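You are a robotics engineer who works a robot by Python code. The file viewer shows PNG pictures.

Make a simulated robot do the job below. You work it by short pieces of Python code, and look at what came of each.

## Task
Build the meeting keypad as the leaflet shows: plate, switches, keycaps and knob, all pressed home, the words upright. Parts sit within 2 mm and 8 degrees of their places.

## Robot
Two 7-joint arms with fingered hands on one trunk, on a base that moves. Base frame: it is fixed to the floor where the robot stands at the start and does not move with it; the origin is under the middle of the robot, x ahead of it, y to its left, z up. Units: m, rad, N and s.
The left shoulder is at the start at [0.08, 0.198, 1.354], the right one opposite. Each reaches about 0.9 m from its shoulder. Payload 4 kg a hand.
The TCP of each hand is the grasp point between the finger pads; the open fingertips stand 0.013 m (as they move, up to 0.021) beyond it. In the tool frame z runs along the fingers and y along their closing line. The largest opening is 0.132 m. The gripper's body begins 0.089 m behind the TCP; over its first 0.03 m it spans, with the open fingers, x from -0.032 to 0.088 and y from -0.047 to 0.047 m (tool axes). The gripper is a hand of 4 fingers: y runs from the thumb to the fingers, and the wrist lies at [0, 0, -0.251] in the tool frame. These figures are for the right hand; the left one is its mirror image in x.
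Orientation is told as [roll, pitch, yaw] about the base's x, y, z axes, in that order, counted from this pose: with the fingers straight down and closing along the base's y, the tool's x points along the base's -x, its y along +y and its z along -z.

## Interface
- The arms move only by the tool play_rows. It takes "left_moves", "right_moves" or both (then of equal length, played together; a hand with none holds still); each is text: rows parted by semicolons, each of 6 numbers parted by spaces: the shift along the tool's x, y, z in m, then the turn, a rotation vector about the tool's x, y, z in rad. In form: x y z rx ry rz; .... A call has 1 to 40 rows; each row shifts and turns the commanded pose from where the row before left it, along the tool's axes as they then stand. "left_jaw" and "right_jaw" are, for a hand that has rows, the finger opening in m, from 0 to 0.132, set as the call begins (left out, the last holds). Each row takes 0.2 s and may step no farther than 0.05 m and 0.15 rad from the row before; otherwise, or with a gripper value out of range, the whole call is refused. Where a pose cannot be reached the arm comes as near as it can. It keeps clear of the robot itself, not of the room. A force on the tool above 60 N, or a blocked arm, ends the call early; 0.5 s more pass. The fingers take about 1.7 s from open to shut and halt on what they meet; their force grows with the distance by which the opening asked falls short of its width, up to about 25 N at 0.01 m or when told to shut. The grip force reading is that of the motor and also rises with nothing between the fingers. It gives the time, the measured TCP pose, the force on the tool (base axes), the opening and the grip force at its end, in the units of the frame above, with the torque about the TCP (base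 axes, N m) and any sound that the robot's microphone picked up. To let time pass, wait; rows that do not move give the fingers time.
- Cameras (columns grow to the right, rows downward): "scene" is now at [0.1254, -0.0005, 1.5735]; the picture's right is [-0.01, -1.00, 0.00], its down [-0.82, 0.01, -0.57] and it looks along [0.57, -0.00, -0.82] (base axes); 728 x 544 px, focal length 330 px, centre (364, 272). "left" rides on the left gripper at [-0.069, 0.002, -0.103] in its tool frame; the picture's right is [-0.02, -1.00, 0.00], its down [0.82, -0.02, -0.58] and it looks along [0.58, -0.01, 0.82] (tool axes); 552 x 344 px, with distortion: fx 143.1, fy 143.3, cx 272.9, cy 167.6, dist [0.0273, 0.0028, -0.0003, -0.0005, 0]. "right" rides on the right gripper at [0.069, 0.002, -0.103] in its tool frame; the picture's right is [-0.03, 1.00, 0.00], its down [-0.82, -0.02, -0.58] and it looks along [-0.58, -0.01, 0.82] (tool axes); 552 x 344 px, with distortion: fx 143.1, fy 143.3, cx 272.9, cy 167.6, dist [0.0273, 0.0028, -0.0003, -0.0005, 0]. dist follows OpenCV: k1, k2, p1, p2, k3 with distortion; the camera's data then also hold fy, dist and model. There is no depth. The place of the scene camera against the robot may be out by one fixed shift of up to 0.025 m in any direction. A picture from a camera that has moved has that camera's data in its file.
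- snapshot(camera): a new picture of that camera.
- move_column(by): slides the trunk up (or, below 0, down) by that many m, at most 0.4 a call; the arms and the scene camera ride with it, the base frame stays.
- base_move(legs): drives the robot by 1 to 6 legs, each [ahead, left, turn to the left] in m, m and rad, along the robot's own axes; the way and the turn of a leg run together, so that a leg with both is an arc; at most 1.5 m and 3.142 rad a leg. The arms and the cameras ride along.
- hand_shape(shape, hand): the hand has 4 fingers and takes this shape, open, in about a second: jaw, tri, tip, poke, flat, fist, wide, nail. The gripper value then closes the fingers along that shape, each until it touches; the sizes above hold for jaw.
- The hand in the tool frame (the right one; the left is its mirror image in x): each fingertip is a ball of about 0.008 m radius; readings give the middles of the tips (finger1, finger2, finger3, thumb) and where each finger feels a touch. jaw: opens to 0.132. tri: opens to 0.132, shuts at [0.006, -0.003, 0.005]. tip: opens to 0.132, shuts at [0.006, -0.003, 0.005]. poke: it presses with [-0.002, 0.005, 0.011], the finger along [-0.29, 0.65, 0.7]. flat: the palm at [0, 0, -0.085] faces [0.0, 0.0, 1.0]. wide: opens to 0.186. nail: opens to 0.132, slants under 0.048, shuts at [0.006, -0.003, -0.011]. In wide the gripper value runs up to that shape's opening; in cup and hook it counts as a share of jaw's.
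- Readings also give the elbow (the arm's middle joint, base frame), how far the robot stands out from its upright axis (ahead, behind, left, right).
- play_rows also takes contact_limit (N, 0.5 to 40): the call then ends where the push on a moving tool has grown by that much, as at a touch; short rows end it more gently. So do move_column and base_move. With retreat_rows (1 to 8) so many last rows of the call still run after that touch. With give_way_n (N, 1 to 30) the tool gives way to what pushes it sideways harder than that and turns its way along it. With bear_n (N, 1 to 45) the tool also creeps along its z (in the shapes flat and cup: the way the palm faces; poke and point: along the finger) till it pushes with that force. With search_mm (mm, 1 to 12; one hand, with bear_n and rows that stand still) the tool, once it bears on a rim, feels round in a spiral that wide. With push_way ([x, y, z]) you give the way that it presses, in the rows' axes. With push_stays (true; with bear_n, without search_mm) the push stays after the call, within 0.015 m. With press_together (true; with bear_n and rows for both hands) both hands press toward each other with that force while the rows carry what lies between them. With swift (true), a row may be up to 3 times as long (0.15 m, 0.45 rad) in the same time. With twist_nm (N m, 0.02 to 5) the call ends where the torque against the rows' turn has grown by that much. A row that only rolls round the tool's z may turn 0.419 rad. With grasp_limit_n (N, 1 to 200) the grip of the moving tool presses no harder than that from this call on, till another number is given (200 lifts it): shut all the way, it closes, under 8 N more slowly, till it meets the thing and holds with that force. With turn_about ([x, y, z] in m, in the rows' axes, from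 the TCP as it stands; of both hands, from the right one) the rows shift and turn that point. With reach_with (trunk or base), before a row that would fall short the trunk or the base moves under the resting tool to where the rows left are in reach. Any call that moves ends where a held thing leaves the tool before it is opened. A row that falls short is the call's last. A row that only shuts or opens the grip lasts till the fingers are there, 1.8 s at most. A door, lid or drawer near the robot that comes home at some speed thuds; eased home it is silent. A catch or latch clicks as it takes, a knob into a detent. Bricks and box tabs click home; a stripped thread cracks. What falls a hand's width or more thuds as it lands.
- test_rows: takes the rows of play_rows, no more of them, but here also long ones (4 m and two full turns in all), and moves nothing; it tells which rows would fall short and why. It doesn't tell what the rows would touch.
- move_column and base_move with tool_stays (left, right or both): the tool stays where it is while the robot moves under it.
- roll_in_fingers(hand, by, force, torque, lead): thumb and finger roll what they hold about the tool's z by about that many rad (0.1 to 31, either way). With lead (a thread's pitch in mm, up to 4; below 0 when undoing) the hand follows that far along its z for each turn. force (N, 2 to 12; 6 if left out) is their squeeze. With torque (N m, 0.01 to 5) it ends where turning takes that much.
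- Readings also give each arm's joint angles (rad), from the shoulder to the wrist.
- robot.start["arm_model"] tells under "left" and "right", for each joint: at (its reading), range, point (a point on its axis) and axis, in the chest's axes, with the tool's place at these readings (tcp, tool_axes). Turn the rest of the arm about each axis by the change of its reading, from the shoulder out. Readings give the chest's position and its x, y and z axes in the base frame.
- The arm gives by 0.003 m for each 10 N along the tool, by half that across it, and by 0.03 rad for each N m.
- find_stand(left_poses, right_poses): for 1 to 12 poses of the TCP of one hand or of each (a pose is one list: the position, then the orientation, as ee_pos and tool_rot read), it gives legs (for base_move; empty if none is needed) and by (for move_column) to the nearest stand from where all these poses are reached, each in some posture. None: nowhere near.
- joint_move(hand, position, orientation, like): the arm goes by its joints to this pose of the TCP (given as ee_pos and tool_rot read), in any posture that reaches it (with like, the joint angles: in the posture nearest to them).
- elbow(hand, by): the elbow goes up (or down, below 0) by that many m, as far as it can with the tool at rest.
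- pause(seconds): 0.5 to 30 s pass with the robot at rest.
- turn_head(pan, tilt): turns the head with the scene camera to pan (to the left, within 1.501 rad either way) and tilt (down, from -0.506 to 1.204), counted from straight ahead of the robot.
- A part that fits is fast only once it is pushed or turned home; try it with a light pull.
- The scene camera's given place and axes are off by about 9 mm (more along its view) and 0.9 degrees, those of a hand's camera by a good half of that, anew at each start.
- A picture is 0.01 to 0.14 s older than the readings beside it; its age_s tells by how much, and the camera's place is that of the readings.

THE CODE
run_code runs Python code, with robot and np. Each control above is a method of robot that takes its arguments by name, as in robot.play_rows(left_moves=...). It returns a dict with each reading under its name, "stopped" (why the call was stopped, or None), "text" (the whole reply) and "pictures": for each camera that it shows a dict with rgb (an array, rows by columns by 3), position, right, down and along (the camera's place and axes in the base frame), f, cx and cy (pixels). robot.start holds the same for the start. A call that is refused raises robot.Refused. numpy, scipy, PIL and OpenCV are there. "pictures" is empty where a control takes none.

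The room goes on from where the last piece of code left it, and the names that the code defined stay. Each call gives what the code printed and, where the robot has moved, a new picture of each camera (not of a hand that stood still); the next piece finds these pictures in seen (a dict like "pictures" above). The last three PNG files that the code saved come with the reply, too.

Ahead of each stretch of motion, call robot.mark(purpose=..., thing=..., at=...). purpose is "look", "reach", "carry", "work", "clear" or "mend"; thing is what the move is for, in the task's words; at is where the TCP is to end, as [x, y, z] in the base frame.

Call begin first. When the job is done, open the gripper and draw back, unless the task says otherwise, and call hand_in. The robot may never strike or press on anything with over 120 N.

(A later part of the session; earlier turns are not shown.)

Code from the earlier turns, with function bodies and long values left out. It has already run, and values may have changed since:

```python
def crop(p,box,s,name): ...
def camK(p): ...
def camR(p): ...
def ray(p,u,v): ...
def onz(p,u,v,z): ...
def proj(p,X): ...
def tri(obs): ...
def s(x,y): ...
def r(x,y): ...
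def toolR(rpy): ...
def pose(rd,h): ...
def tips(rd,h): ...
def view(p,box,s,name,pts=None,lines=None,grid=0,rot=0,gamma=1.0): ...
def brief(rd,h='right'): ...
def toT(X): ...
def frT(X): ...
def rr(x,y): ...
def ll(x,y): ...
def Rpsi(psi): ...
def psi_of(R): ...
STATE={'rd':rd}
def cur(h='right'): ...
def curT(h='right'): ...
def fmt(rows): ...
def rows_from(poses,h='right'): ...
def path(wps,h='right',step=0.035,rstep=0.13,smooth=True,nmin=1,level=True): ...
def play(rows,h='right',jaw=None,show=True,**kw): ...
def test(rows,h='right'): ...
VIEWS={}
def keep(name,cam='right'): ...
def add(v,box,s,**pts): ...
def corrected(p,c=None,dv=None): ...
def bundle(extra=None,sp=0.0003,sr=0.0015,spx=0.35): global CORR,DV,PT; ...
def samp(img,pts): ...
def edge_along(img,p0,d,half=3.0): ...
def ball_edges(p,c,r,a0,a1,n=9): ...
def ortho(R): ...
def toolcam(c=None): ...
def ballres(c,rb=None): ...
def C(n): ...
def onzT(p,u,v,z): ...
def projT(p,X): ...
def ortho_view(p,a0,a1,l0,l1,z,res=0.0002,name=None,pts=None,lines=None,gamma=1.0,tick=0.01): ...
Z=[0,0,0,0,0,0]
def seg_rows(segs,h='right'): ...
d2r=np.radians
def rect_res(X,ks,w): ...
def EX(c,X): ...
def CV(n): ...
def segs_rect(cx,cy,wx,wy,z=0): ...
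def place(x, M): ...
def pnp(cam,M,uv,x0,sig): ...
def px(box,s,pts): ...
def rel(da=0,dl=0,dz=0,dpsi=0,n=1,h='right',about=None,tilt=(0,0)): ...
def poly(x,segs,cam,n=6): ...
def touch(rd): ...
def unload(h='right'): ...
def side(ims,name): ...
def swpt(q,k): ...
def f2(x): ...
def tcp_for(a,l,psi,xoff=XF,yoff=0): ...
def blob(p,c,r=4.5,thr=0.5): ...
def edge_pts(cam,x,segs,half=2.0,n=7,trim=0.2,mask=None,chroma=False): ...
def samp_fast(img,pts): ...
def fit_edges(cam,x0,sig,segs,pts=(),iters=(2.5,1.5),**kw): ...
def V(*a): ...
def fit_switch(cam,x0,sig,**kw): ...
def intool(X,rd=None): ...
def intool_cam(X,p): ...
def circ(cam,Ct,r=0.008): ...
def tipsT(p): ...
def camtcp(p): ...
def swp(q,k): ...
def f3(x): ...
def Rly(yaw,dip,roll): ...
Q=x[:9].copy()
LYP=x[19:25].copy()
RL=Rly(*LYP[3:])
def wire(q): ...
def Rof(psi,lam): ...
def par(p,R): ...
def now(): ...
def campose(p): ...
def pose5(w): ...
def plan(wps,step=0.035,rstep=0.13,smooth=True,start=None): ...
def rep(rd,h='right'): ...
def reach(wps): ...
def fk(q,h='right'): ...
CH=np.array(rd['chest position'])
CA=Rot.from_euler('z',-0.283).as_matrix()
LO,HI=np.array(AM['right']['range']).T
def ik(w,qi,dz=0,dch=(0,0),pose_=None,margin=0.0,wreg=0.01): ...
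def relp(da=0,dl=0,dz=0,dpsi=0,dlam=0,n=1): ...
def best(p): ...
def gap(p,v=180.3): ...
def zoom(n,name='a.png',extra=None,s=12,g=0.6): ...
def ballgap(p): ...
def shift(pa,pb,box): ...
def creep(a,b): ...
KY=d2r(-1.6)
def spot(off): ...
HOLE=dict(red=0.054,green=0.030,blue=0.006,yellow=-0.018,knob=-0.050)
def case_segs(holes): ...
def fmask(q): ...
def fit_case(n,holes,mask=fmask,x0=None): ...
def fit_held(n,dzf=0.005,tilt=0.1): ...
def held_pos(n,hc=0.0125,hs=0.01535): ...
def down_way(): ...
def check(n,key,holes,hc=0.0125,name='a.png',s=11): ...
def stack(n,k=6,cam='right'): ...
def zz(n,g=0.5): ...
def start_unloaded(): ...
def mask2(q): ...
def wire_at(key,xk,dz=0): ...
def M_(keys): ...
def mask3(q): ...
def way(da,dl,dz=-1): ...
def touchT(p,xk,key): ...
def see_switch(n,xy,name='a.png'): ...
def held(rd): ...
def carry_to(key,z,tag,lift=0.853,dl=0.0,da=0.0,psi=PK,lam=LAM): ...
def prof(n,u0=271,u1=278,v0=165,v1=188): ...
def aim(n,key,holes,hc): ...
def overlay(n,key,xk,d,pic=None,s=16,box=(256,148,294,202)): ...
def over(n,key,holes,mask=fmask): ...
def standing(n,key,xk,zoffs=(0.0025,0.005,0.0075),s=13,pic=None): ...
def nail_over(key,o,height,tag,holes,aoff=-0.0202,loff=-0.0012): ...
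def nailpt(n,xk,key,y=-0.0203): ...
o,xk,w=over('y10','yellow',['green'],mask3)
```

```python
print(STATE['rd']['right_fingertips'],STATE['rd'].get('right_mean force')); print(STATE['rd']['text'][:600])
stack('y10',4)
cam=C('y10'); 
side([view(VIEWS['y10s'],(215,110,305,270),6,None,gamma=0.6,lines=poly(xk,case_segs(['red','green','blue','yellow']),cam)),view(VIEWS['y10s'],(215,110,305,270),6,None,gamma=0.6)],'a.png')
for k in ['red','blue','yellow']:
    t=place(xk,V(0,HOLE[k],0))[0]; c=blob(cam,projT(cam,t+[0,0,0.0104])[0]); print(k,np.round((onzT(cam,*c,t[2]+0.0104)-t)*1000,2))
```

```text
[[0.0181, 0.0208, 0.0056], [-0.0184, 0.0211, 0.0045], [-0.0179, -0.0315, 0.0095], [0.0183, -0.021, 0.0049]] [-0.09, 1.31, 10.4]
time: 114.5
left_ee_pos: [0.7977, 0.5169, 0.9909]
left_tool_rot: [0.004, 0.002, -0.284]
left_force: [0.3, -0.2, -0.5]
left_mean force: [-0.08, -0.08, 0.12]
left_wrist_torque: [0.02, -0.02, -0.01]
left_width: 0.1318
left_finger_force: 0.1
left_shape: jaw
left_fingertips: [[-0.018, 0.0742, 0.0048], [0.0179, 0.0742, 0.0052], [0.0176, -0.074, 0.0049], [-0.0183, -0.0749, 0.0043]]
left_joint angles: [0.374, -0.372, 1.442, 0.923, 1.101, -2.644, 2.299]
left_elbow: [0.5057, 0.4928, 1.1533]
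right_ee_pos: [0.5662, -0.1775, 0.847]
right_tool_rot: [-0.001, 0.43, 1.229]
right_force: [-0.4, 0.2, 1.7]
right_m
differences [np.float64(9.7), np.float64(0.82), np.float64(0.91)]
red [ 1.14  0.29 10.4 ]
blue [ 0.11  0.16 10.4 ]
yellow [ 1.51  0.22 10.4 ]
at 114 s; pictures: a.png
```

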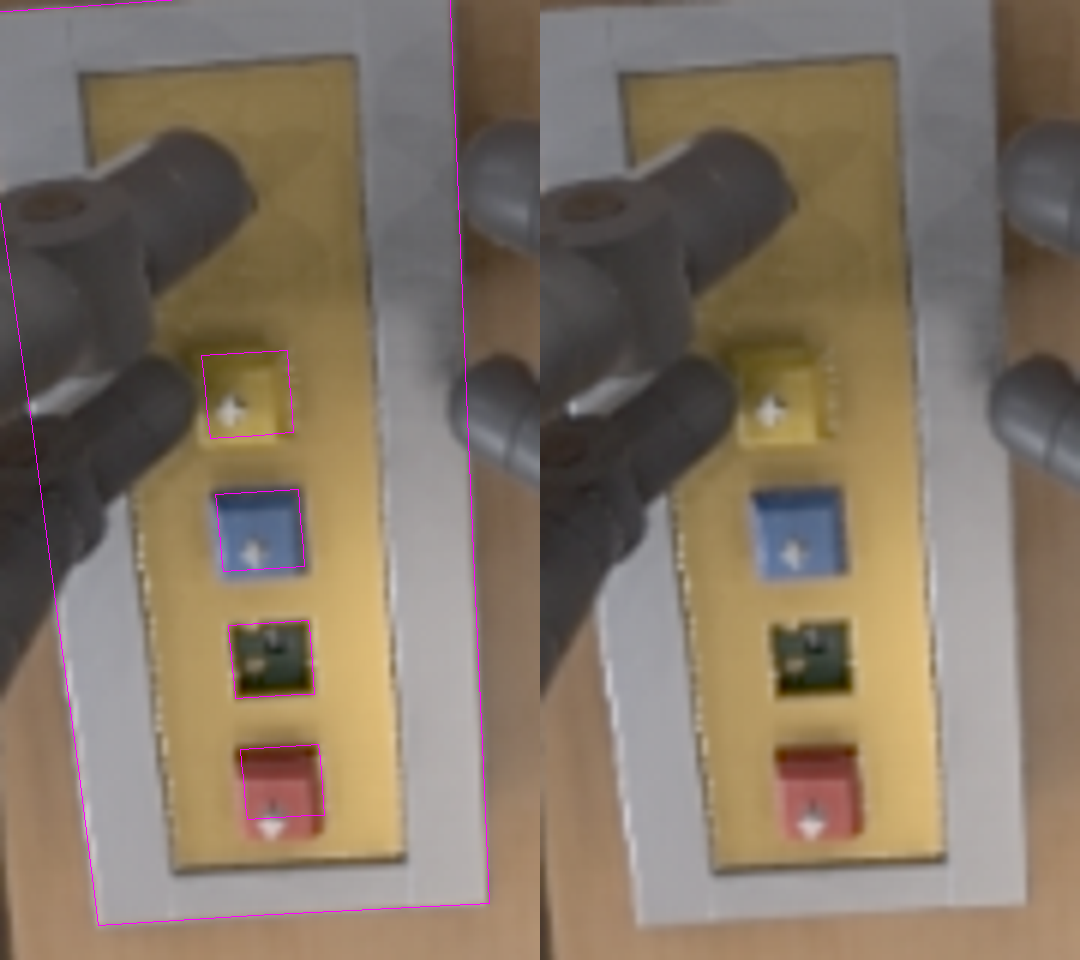

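```python
ims=[]
for n,m in [('y5',fmask),('y6',fmask),('y7',fmask),('y8',mask3),('y9',mask3),('y10',mask3)]:
    o_,xk_,w_=over(n,'yellow',['green'],m); cam=C(n)
    for k in ['red','blue']:
        t=place(xk_,V(0,HOLE[k],0))[0]; c=blob(cam,projT(cam,t+[0,0,0.0104])[0],r=3.5); print('    ',k,np.round((onzT(cam,*c,t[2]+0.0104)-t)*1000,2))
    if n in('y7','y8','y10'):
        uv=projT(cam,place(xk_,V(0,HOLE['green'],0)))[0].astype(int)
        L=[]
        for k in ['red','blue']: L+=[projT(cam,place(xk_,w__+V(0,HOLE[k],-Q[4]))) for w__ in wire(Q)[3:]]
        box=(uv[0]-16,uv[1]-34,uv[0]+16,uv[1]+38)
        ims+=[view(VIEWS[n],box,10,None,gamma=0.6),view(VIEWS[n],box,10,None,gamma=0.6,lines=L)]
side(ims,'a.png')
```

```text
y5 pinch over hole (mm) [ 0.03  1.01 19.24] yaw hand-case -0.0 case [0.6111 0.0185 0.8215] -1.50
     red [ 1.34  0.33 10.4 ]
     blue [ 0.08 -0.12 10.4 ]
y6 pinch over hole (mm) [-0.83 -0.19 16.84] yaw hand-case -1.5 case [0.6114 0.0176 0.8219] -1.58
     red [ 1.28  0.21 10.4 ]
     blue [-0.05  0.11 10.4 ]
y7 pinch over hole (mm) [-0.25 -0.55 14.76] yaw hand-case -1.5 case [0.6126 0.0176 0.8205] -1.61
     red [ 1.44 -0.1  10.4 ]
     blue [ 0.1  -0.06 10.4 ]
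y8 pinch over hole (mm) [-0.16 -1.43 13.26] yaw hand-case -1.5 case [0.6117 0.0164 0.8209] -1.63
     red [ 1.1   0.16 10.4 ]
     blue [-0.1   0.01 10.4 ]
y9 pinch over hole (mm) [-20.44  -1.37  32.14] yaw hand-case -1.6 case [0.6118 0.0178 0.8211] -1.51
     red [ 1.21  0.36 10.4 ]
     blue [ 0.02  0.03 10.4 ]
y10 pinch over hole (mm) [-18.34   0.75  13.56] yaw hand-case -2.0 case [0.6117 0.018  0.8216] -1.52
     red [ 1.12  0.3  10.4 ]
     blue [ 0.12 -0.07 10.4 ]
at 114 s; pictures: a.png
```

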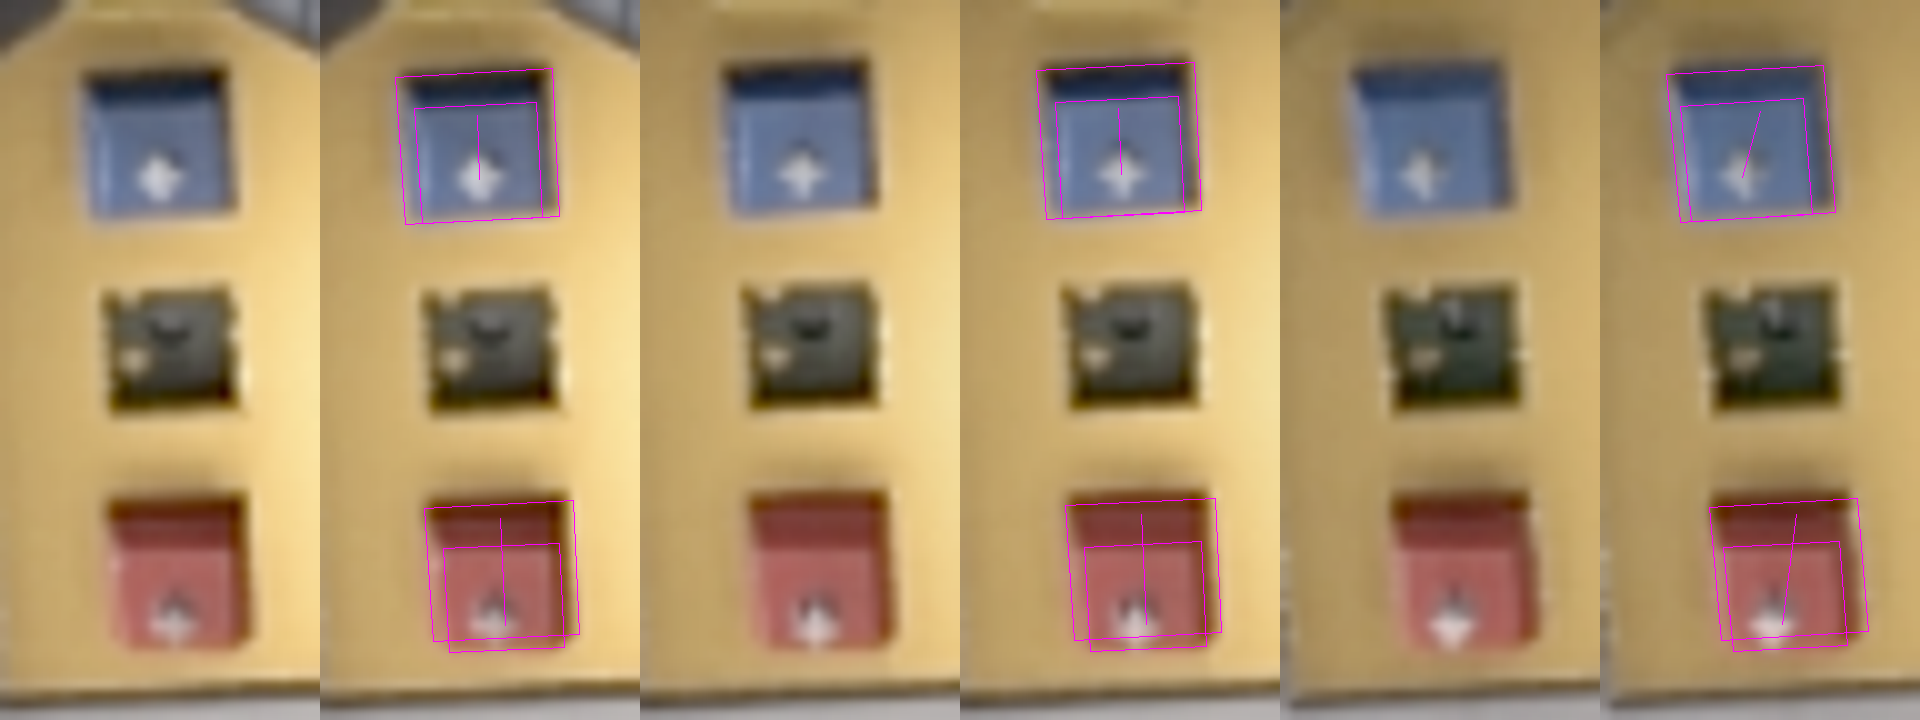

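```python
x=robot.snapshot(camera='right'); print(x.keys()); print(x['text'][:1500])
print(par(*campose(x['pictures']['right'])))
```

```text
dict_keys(['stopped', 'text', 'taken', 'pictures'])
taken
[0.5928 0.0007 0.8352 1.509  0.4323]
at 114 s; pictures: none, as the robot has not moved
```

```python
w=now(); robot.mark(purpose='mend',thing='yellow switch',at=pose5([0.6107,0.0003,0.8475,w[3],w[4]])[0].tolist())
rows=plan([(w[0]+0.001,w[1],w[2]+0.012,w[3],w[4]),(w[0]+0.0178,w[1]-0.0004,w[2]+0.0125,w[3]+d2r(1.5),w[4])],step=0.011)
rd=play(rows+[Z]); keep('y11'); stack('y11',4)
o,xk,w=over('y11','yellow',['green'],mask3); cam=C('y11')
def stems(n,xk,keys=('red','blue','yellow')):
    cam=C(n); out={}
    for k in keys:
        t=place(xk,V(0,HOLE[k],0))[0]; c=blob(cam,projT(cam,t+[0,0,0.0104])[0],r=3.5); out[k]=np.round((onzT(cam,*c,t[2]+0.0104)-t)[:2]*1000,2)
    print('stems off (mm)',out)
stems('y11',xk)
def rowpic(n,xk,keys=('red','blue','yellow'),pic=None,s=10):
    cam=C(n); a=projT(cam,place(xk,V(0,HOLE['yellow'],0)))[0].astype(int); b=projT(cam,place(xk,V(0,HOLE['red'],0)))[0].astype(int); L=[]
    for k in keys: L+=[projT(cam,place(xk,w__+V(0,HOLE[k],-Q[4]))) for w__ in wire(Q)[3:]]
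    box=(min(a[0],b[0])-16,a[1]-14,max(a[0],b[0])+16,b[1]+14); P_=VIEWS[pic or n]
    return [view(P_,box,s,None,gamma=0.6),view(P_,box,s,None,gamma=0.6,lines=L)]
side(rowpic('y11',xk,pic='y11s',s=12),'a.png')
```

```text
t 115.9 stop: None | pinch [0.6098 0.0009 0.8487] psi 88.0 lean 24.9 F [-0.2 -0.5 -0.2] w 0.0263 grip 0.1
differences [np.float64(3.4), np.float64(6.17), np.float64(2.43)]
y11 pinch over hole (mm) [-1.96  0.45 26.3 ] yaw hand-case -0.4 case [0.6117 0.0172 0.8215] -1.58
stems off (mm) {'red': array([0.88, 0.34]), 'blue': array([-0.06, -0.02]), 'yellow': array([1.47, 0.32])}
at 116 s; pictures: scene, right, a.png
```

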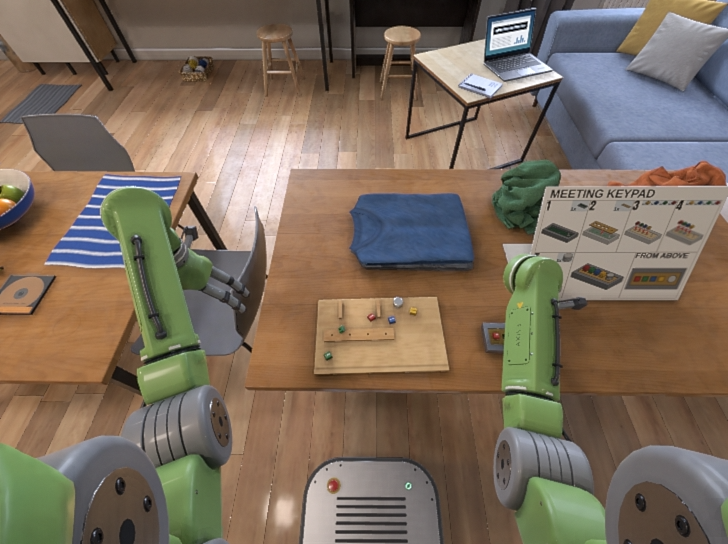

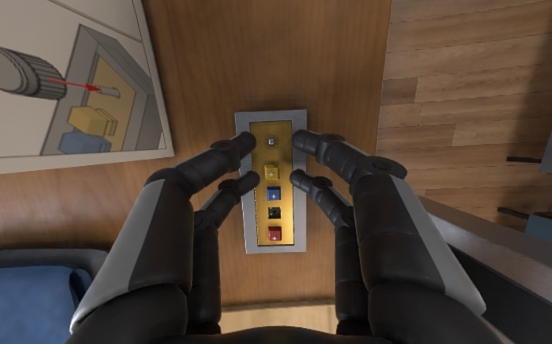

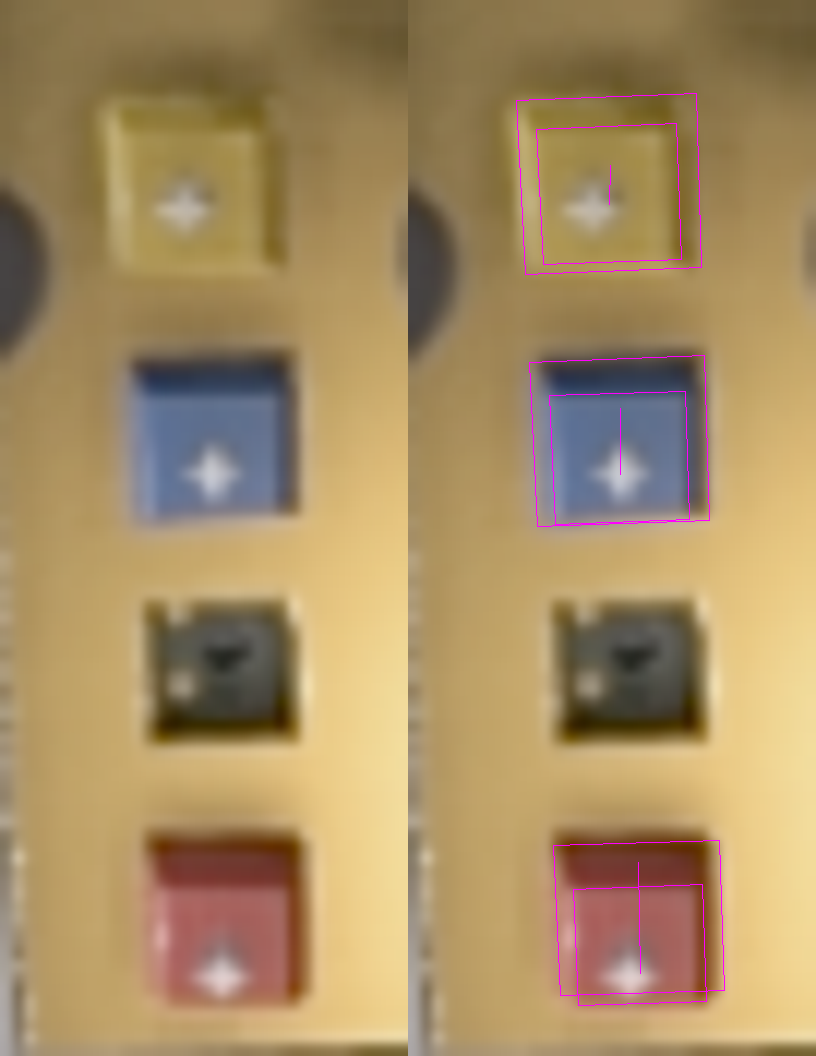

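```python
w=now(); robot.mark(purpose='work',thing='yellow switch',at=pose5([w[0]+0.001,w[1],w[2]-0.011,w[3],w[4]])[0].tolist())
rd=play(relp(0.0014,-0.0003,-0.005,n=2),jaw=0.0,grasp_limit_n=200)
rd=play([Z]*8,bear_n=16,push_way=way(-0.08,0)); keep('y12'); print(rd['right_fingertips'],rd.get('right_mean force'))
o,xk,w=over('y12','yellow',['green'],fmask); stems('y12',xk,('red','blue'))
side(rowpic('y12',xk,s=12),'a.png')
```

```text
t 116.7 stop: None | pinch [0.6105 0.0019 0.8421] psi 88.0 lean 24.9 F [0.1 0.4 0. ] w 0.0095 grip 0.1
t 118.8 stop: None | pinch [0.6106 0.0006 0.8378] psi 88.2 lean 24.9 F [-2.8 -1.8 16.1] w 0.0 grip 16.8
    right_touch: [-, [-0.0233, 0.007, 0.0148], [-0.0213, -0.0018, 0.0118], -]
[[0.0183, 0.0021, 0.0052], [-0.0178, 0.008, 0.0067], [-0.0176, -0.0032, 0.004], [0.019, -0.007, 0.0053]] [-1.74, -1.1, 13.16]
y12 pinch over hole (mm) [-0.11  0.21 16.04] yaw hand-case -0.4 case [0.6123 0.0183 0.8216] -1.43
stems off (mm) {'red': array([1.02, 0.37]), 'blue': array([-0.23, -0.22])}
at 119 s; pictures: scene, right, a.png
```

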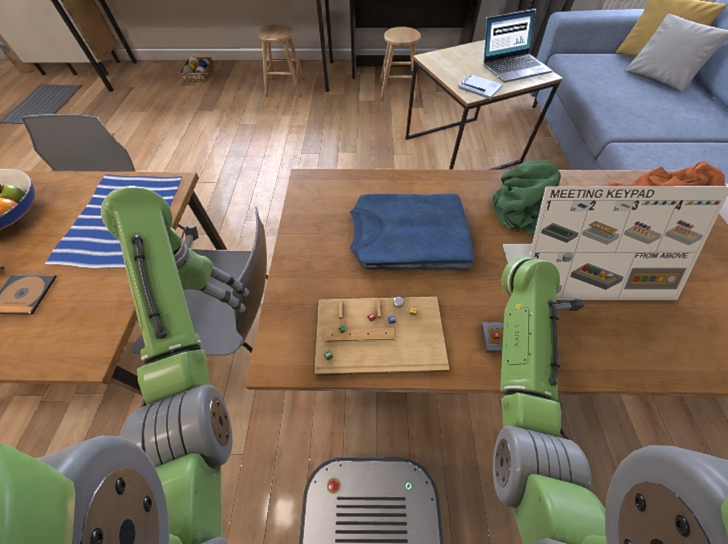

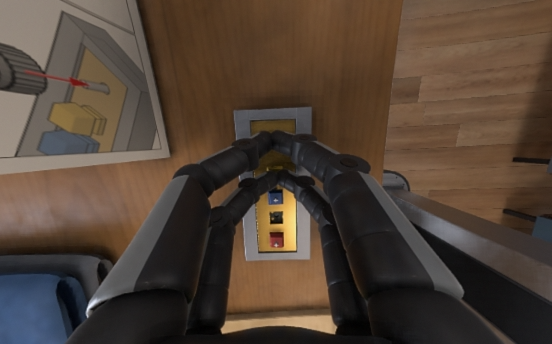

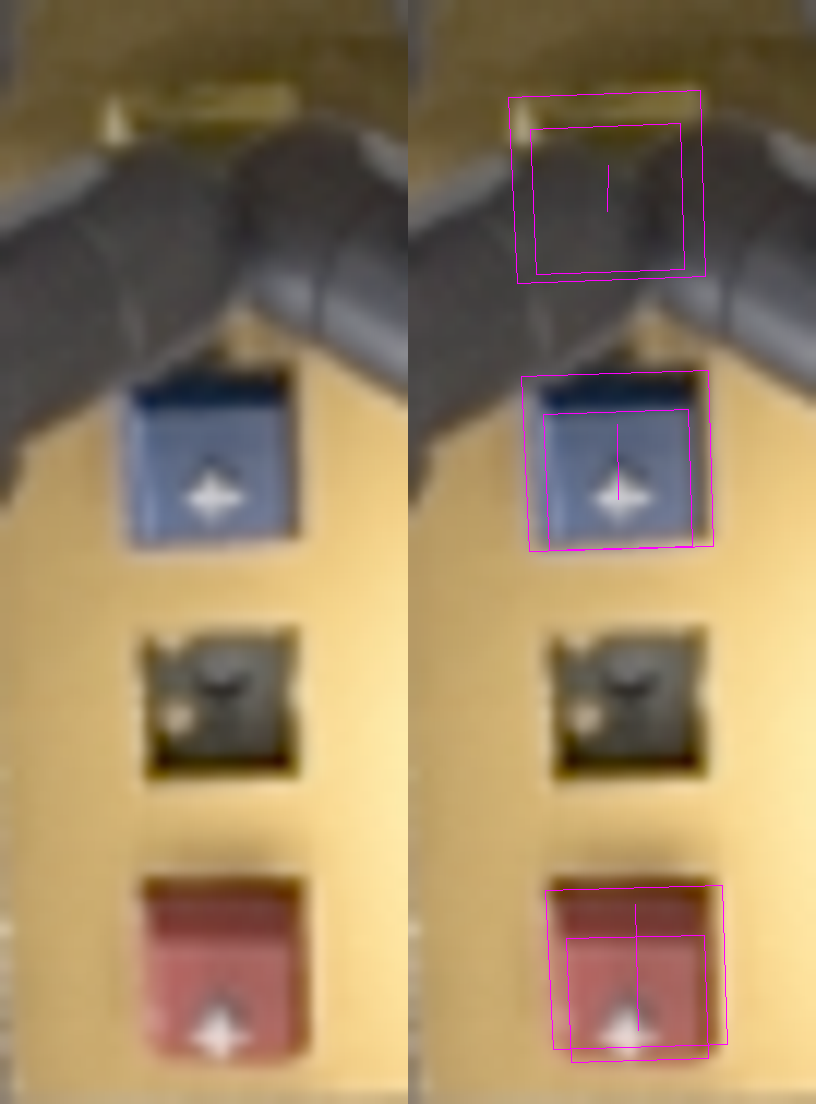

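```python
stack('y12',5)
ims=[]
for n,m,pic in [('y10',mask3,'y10s'),('y11',mask3,'y11s'),('y12',fmask,'y12s')]:
    o_,xk_,w_=over(n,'yellow',['green'],m); cam=dict(C(n)); cam['rgb']=VIEWS[pic]['rgb']
    L=[place(xk_,w__+V(0,HOLE[k],-Q[4])) for k in ('yellow','blue') for w__ in wire(Q)[3:4]]
    ims.append(ortho_view(cam,xk_[0]-0.016,xk_[0]+0.016,xk_[1]-0.032,xk_[1]+0.018,xk_[2]+0.0025,res=0.00007,gamma=0.5,lines=L,tick=0).rotate(90,expand=True))
side(ims,'a.png')
```

```text
differences [np.float64(1.53), np.float64(2.82), np.float64(2.41), np.float64(5.92)]
y10 pinch over hole (mm) [-18.34   0.75  13.56] yaw hand-case -2.0 case [0.6117 0.018  0.8216] -1.52
y11 pinch over hole (mm) [-1.96  0.45 26.3 ] yaw hand-case -0.4 case [0.6117 0.0172 0.8215] -1.58
y12 pinch over hole (mm) [-0.11  0.21 16.04] yaw hand-case -0.4 case [0.6123 0.0183 0.8216] -1.43
at 119 s; pictures: a.png
```

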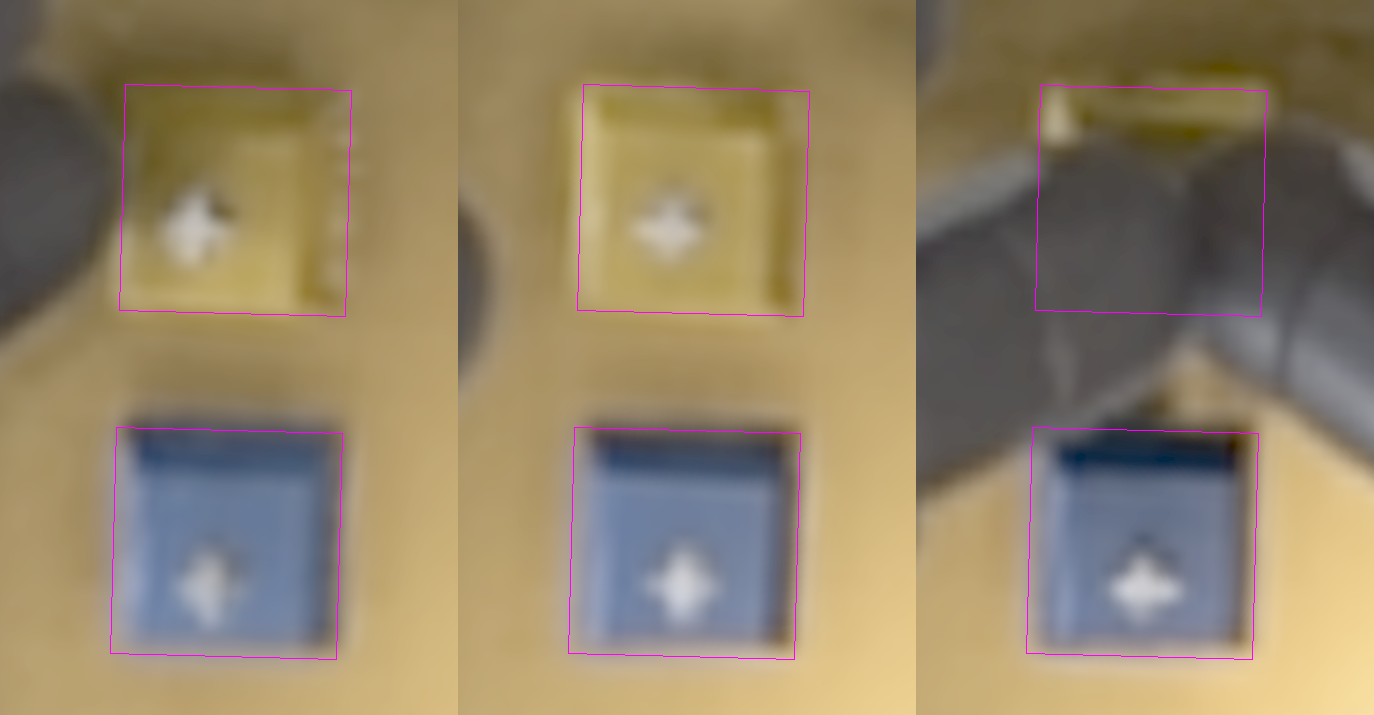

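```python
st=start_unloaded(); w=now(); print(par(*st))
a_r=w[0]+0.072*np.sin(-KY); tgt=(a_r+0.0006,w[1]+0.072,0.8465,w[3],w[4])
robot.mark(purpose='reach',thing='red switch',at=pose5(tgt)[0].tolist())
rows=plan([(w[0],w[1],0.8475,w[3],w[4]),(w[0]+0.0008,w[1]+0.03,0.849,w[3],w[4]),tgt],step=0.02,start=st)
rd=play(rows+[Z]); keep('y13'); stack('y13',4)
o,xk,w=over('y13','red',['green'],fmask); stems('y13',xk,('yellow',))
view(VIEWS['y13s'],(235,40,315,215),6,'a.png',gamma=0.6,lines=[projT(C('y13'),place(xk,w__+V(0,HOLE[k],-Q[4]))) for k in ('yellow','blue','red') for w__ in wire(Q)[3:]]);
```

```text
[0.6106 0.0006 0.8293 1.5387 0.435 ]
t 120.5 stop: None | pinch [0.6141 0.0744 0.8475] psi 88.1 lean 25.1 F [ 0.  -0.1 -0.7] w 0.0 grip 24.6
differences [np.float64(6.77), np.float64(13.24), np.float64(12.89)]
y13 pinch over hole (mm) [-0.62  1.18 26.13] yaw hand-case -0.4 case [0.6119 0.0181 0.8202] -1.63
stems off (mm) {'yellow': array([-0.53,  0.13])}
at 120 s; pictures: scene, right, a.png
```

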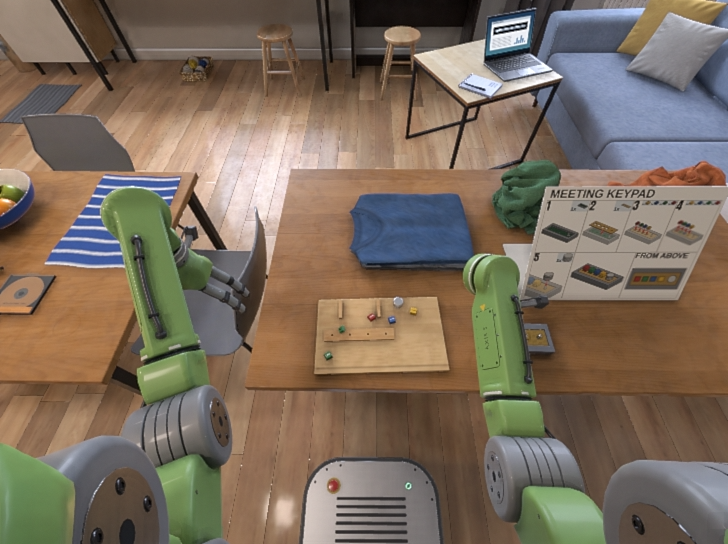

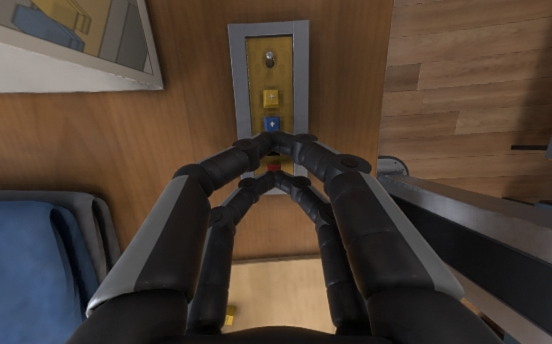

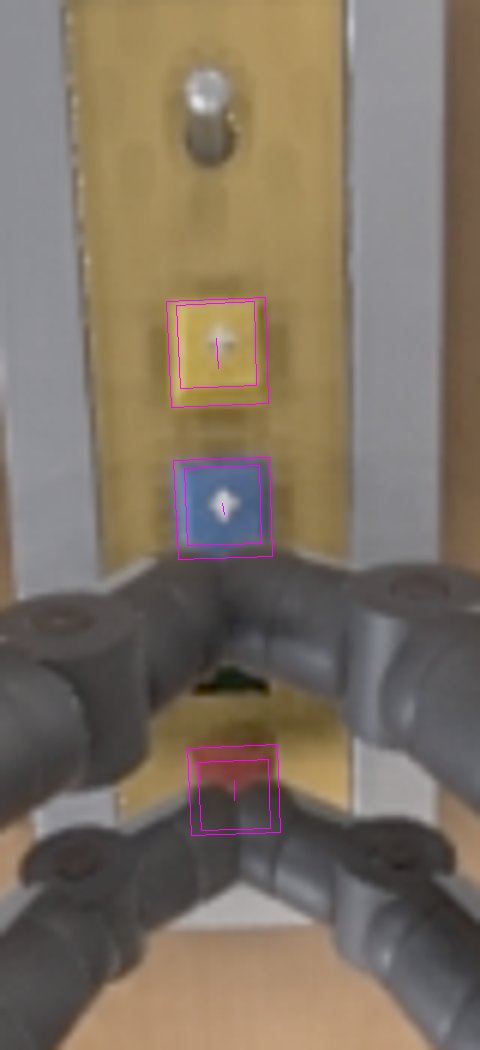

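```python
w=now(); robot.mark(purpose='work',thing='red switch',at=pose5([w[0],w[1]-0.001,w[2]-0.010,w[3],w[4]])[0].tolist())
rd=play(relp(0.0004,-0.0012,-0.005,n=1)+[Z]*8,bear_n=16,push_way=way(-0.08,0)); keep('y14'); print(rd['right_fingertips'],rd.get('right_mean force'))
o,xk,w=over('y14','red',['green'],fmask); stems('y14',xk,('yellow',))
view(VIEWS['y14'],(235,40,315,215),6,'a.png',gamma=0.6,lines=[projT(C('y14'),place(xk,w__+V(0,HOLE[k],-Q[4]))) for k in ('yellow','blue','red') for w__ in wire(Q)[3:]]);
```

```text
t 122.4 stop: None | pinch [0.6147 0.0736 0.8385] psi 88.3 lean 24.7 F [-2.6 -0.8 16. ] w 0.0 grip 25.4
[[0.0184, 0.0031, 0.0053], [-0.0179, 0.0042, 0.0047], [-0.0184, -0.0038, 0.0027], [0.0181, -0.0064, 0.0049]] [-2.14, 0.32, 15.92]
y14 pinch over hole (mm) [ 0.52  0.3  17.65] yaw hand-case -0.3 case [0.6121 0.0193 0.8206] -1.62
stems off (mm) {'yellow': array([-0.23, -0.02])}
at 122 s; pictures: scene, right, a.png
```

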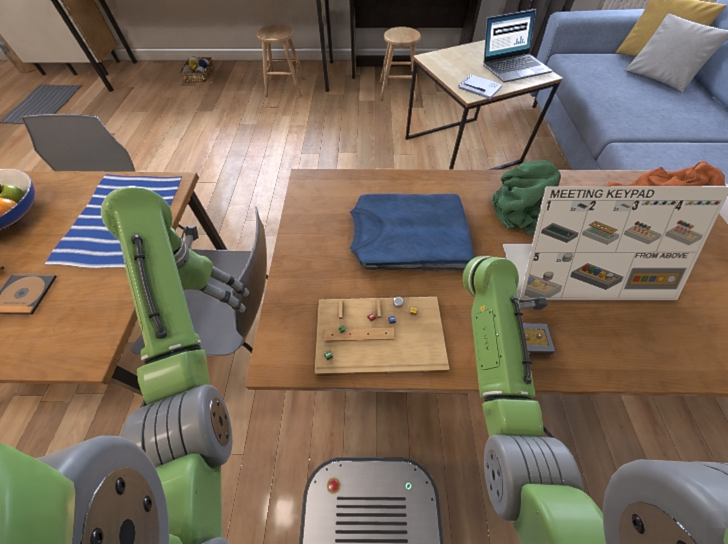

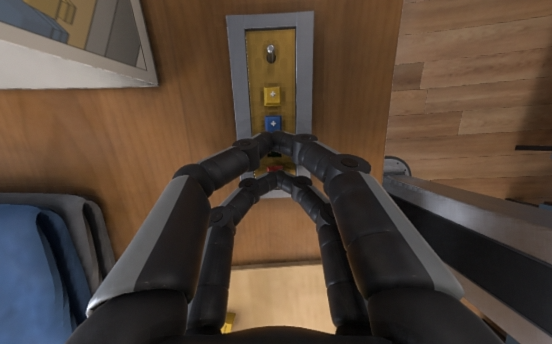

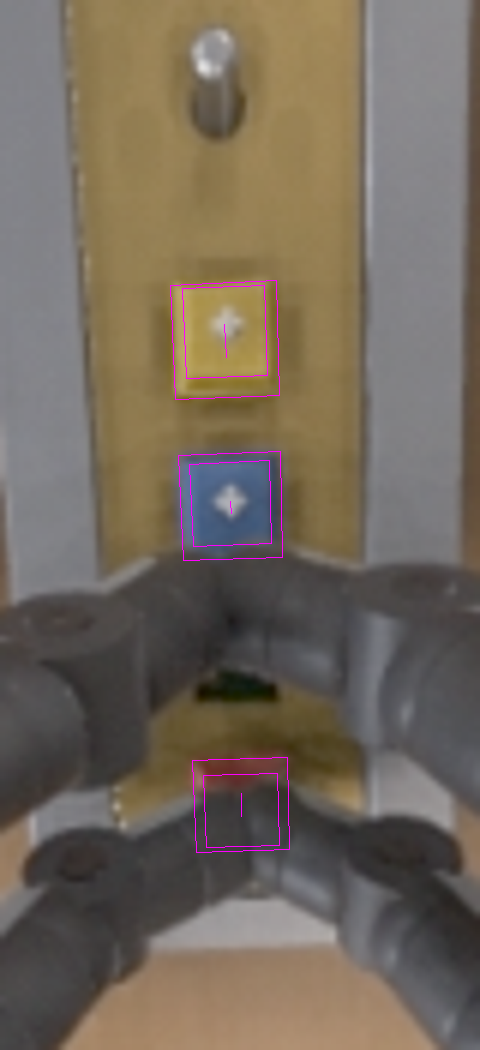

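```python
print(LO,HI); print(LYP,RL)
q=np.array(STATE['rd']['right_joint angles'])
for ps_ in (92,107,130,150,180):
    qi=q.copy(); out=[]
    for lam in (5,25,46,60,70,78):
        qi,e=ik((0.622,0.432,0.822,d2r(ps_),d2r(lam)),qi,margin=0.03)
        mar=np.minimum(qi-LO,HI-qi); out.append('%d:%s(j%d %.2f)'%(lam,'ok' if e<0.01 else 'NO %.2f'%e,mar.argmin()+1,mar.min()))
    print(ps_,out,np.round(qi,2))
```

```text
[-1.8675 -1.1519 -0.4538  0.0349 -2.8623 -2.8623 -3.002 ] [1.8675 2.1642 1.6581 2.5656 2.8623 2.8623 3.002 ]
[0.631  0.4558 0.8235 0.3014 0.7126 0.0223] [[ 0.2102  0.9547  0.2107]
 [-0.6193  0.2968 -0.7269]
 [ 0.7565 -0.0223 -0.6536]]
92 ['5:ok(j5 0.53)', '25:ok(j4 0.60)', '46:NO 0.06(j3 0.24)', '60:NO 0.39(j3 0.24)', '70:NO 0.62(j3 0.24)', '78:NO 0.81(j3 0.24)'] [-0.98  0.95 -0.21  0.33  1.44  2.43 -0.05]
107 ['5:ok(j5 0.51)', '25:ok(j6 0.68)', '46:ok(j4 0.37)', '60:NO 0.18(j3 0.24)', '70:NO 0.40(j3 0.24)', '78:NO 0.57(j3 0.24)'] [-1.05  0.9  -0.21  0.33  1.38  2.3  -0.05]
130 ['5:ok(j5 0.48)', '25:ok(j5 0.83)', '46:ok(j4 0.66)', '60:ok(j4 0.46)', '70:ok(j3 0.24)', '78:NO 0.17(j3 0.24)'] [-1.13  0.81 -0.21  0.33  1.29  2.11  0.01]
150 ['5:ok(j5 0.45)', '25:ok(j5 0.73)', '46:ok(j1 0.87)', '60:ok(j1 0.77)', '70:ok(j4 0.69)', '78:ok(j4 0.54)'] [-1.18  0.23  0.29  0.58  1.19  1.93 -0.13]
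180 ['5:ok(j5 0.39)', '25:ok(j5 0.50)', '46:ok(j2 0.77)', '60:ok(j2 0.78)', '70:ok(j1 0.79)', '78:ok(j1 0.75)'] [-1.12 -0.26  0.34  1.15  1.28  1.27 -0.07]
at 122 s; pictures: none, as the robot has not moved
```

```python
st=start_unloaded(); w=now()
GX=V(0.6331,0.4488,0.8224); PG=d2r(107.3)
robot.mark(purpose='mend',thing='green switch',at=pose5((*GX,PG,d2r(5)))[0].tolist())
rd=play(plan([(w[0],w[1],0.848,w[3],w[4])],step=0.012,start=st))
rows=plan([(w[0]+0.001,w[1]+0.04,0.862,w[3],w[4]),(GX[0],GX[1]-0.05,0.862,PG,d2r(7)),(GX[0],GX[1],0.846,PG,d2r(5))],step=0.04)
rd=play(rows+[Z],jaw=0.026); keep('t1'); stack('t1',4)
cam=C('t1')
def lying(x0,R0):
    return [np.array(w_)@R0.T+x0 for w_ in wire(Q)]
L=[projT(cam,w_) for w_ in lying(LYP[:3],RL)]
uv=projT(cam,V(0.6323,0.4513,0.8194))[0].astype(int); box=(uv[0]-30,uv[1]-25,uv[0]+30,uv[1]+25)
side([view(VIEWS['t1s'],box,14,None,gamma=0.6),view(VIEWS['t1s'],box,14,None,gamma=0.6,lines=L)],'a.png'); print(par(*campose(VIEWS['t1'])))
```

```text
t 123.3 stop: None | pinch [0.6111 0.0736 0.8493] psi 88.2 lean 24.9 F [-0.  -0.3  0.6] w 0.0 grip 25.6
t 126.1 stop: None | pinch [0.6342 0.4489 0.8478] psi 107.4 lean 5.1 F [0.1 0.1 0.7] w 0.0255 grip 0.0
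differences [np.float64(1.78), np.float64(1.48), np.float64(10.18)]
[0.6345 0.4478 0.8443 1.875  0.0898]
at 126 s; pictures: scene, right, a.png
```

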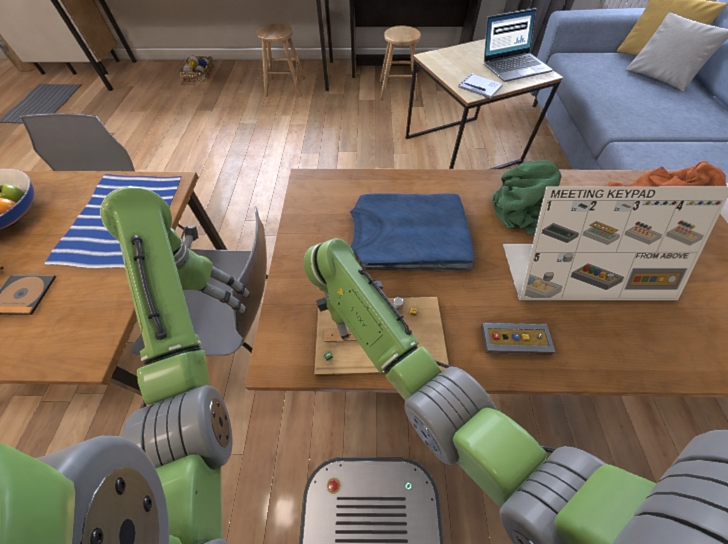

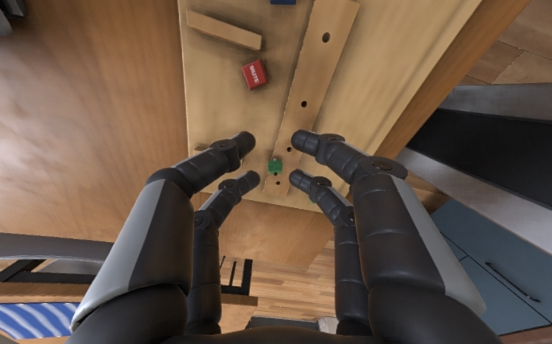

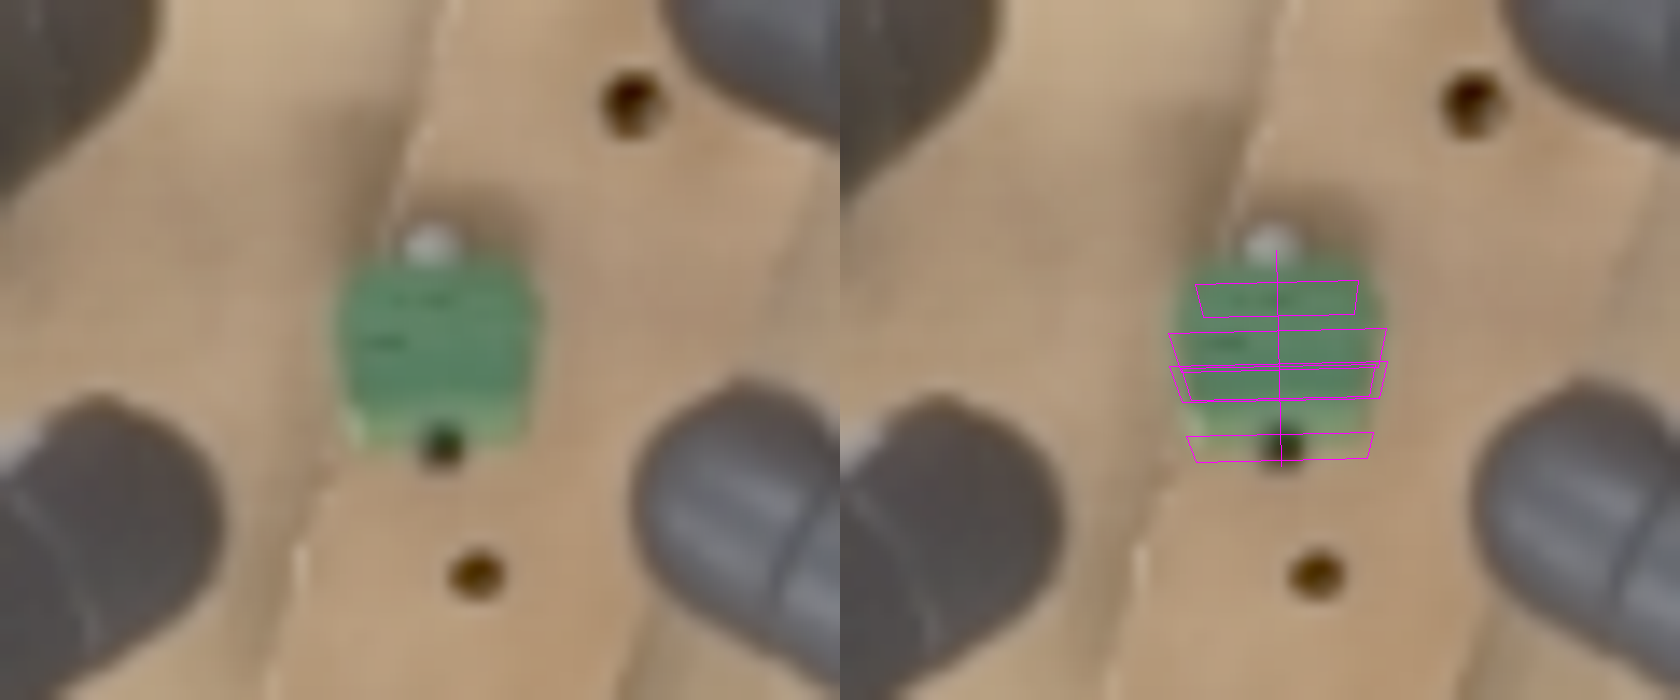

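```python
def dark(p,c,r=4):
    im=p['rgb'].astype(float).mean(2); c=np.array(c,float)
    for _ in range(4):
        u0,v0=np.round(c).astype(int); R_=int(r+2); U,V_=np.meshgrid(np.arange(u0-R_,u0+R_+1),np.arange(v0-R_,v0+R_+1))
        m=(U-c[0])**2+(V_-c[1])**2<=r*r; x=im[V_,U]; hi=np.percentile(x[m],85); lo=x[m].min()
        ww=np.clip((hi-0.3*(hi-lo))-x,0,None)*m; c=np.array([(ww*U).sum(),(ww*V_).sum()])/ww.sum()
    return c
SH=np.array([(0.626,0.341),(0.624,0.386),(0.622,0.432),(0.6213,0.477)]); ZS=0.8117
def holes(n,idx=range(4),pic=None):
    cam=C(n); out=[]
    for i in idx:
        uv=projT(cam,V(*SH[i],ZS))[0]
        if not(8<uv[0]<544 and 8<uv[1]<336): continue
        c=dark(VIEWS[pic or n],uv,r=6 if uv[1]<120 else 4.5); out.append(onzT(cam,*c,ZS)[:2]); print(n,i,np.round(c,1),np.round(out[-1],4))
    return np.array(out)
h=holes('t1',pic='t1s'); print(np.linalg.norm(np.diff(h,axis=0),axis=1))
cam=dict(C('t1')); cam['rgb']=VIEWS['t1s']['rgb']
side([ortho_view(cam,0.56,0.74,0.30,0.52,0.8117,res=0.00025,gamma=0.8),ortho_view(cam,0.64,0.70,0.35,0.41,0.817,res=0.0001,gamma=0.8)],'a.png')
print(STATE['rd']['right_ee_pos'],STATE['rd']['right_tool_rot'],campose(VIEWS['t1'])[0])
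a_,b_,_=fk(np.array(STATE['rd']['right_joint angles'])); print(par(CH+CA@a_,CA@b_), STATE['rd']['chest position'],CH)
```

```text
t1 0 [325.4  37.5] [0.6255 0.3405]
t1 1 [303.5 103.6] [0.6244 0.3851]
t1 2 [288.6 148.8] [0.6232 0.4297]
t1 3 [277.6 182.6] [0.622  0.4746]
[0.0446 0.0446 0.0449]
[0.7341, 0.2387, 0.8544] [0.009, 0.089, 1.596] [0.7341 0.2375 0.8509]
[0.6348 0.4497 0.8482 1.8745 0.0888] [0.2696, 0.3153, 1.3566] [0.2707 0.3152 1.3563]
at 126 s; pictures: a.png
```

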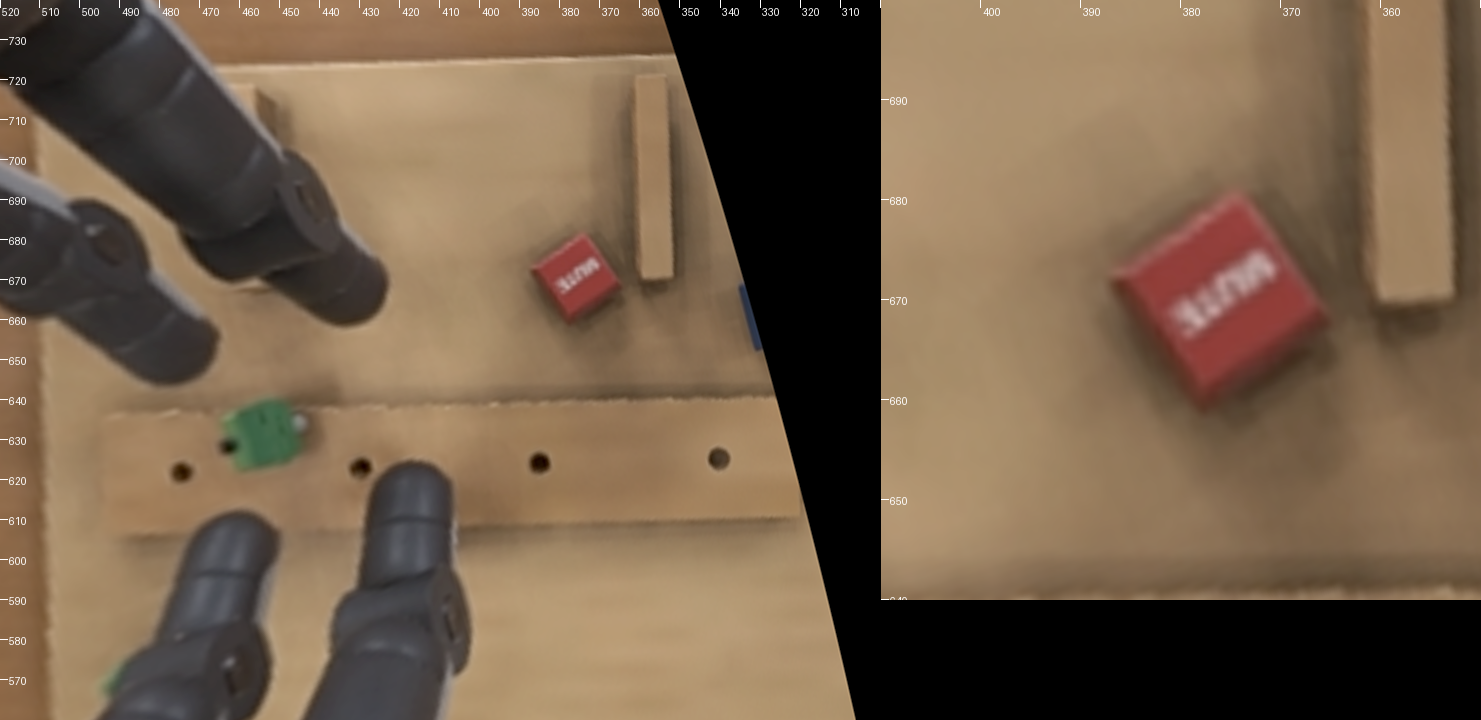

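```python
rd=play(relp(-0.0012,0.0012,-0.016,n=2)+[],show=False)
rd=play(relp(0,0,-0.0063,n=2)+[Z],contact_limit=4); keep('t2'); stack('t2',4)
cam=C('t2'); print('cam pinch',par(*campose(VIEWS['t2'])), rd.get('right_mean force'))
h=holes('t2',[1,2,3],pic='t2s'); print(np.linalg.norm(np.diff(h,axis=0),axis=1))
L=[projT(cam,w_) for w_ in lying(LYP[:3],RL)]
box=(245,150,305,200); wc=par(*campose(VIEWS['t2']))
side([view(VIEWS['t2s'],box,14,None,gamma=0.6),view(VIEWS['t2s'],box,14,None,gamma=0.6,lines=L,pts=projT(cam,wc[:3]))],'a.png')
```

```text
t 128.3 stop: None | pinch [0.6321 0.4499 0.8243] psi 107.2 lean 5.0 F [-0.3  0.3  0.1] w 0.0255 grip 0.0
differences [np.float64(3.33), np.float64(4.59), np.float64(1.6)]
cam pinch [0.6335 0.4494 0.8223 1.8736 0.0895] None
t2 1 [308.4 105.8] [0.6242 0.3861]
t2 2 [290.9 158.9] [0.6222 0.4321]
t2 3 [277.9 195. ] [0.6216 0.4766]
[0.046  0.0445]
at 128 s; pictures: scene, right, a.png
```

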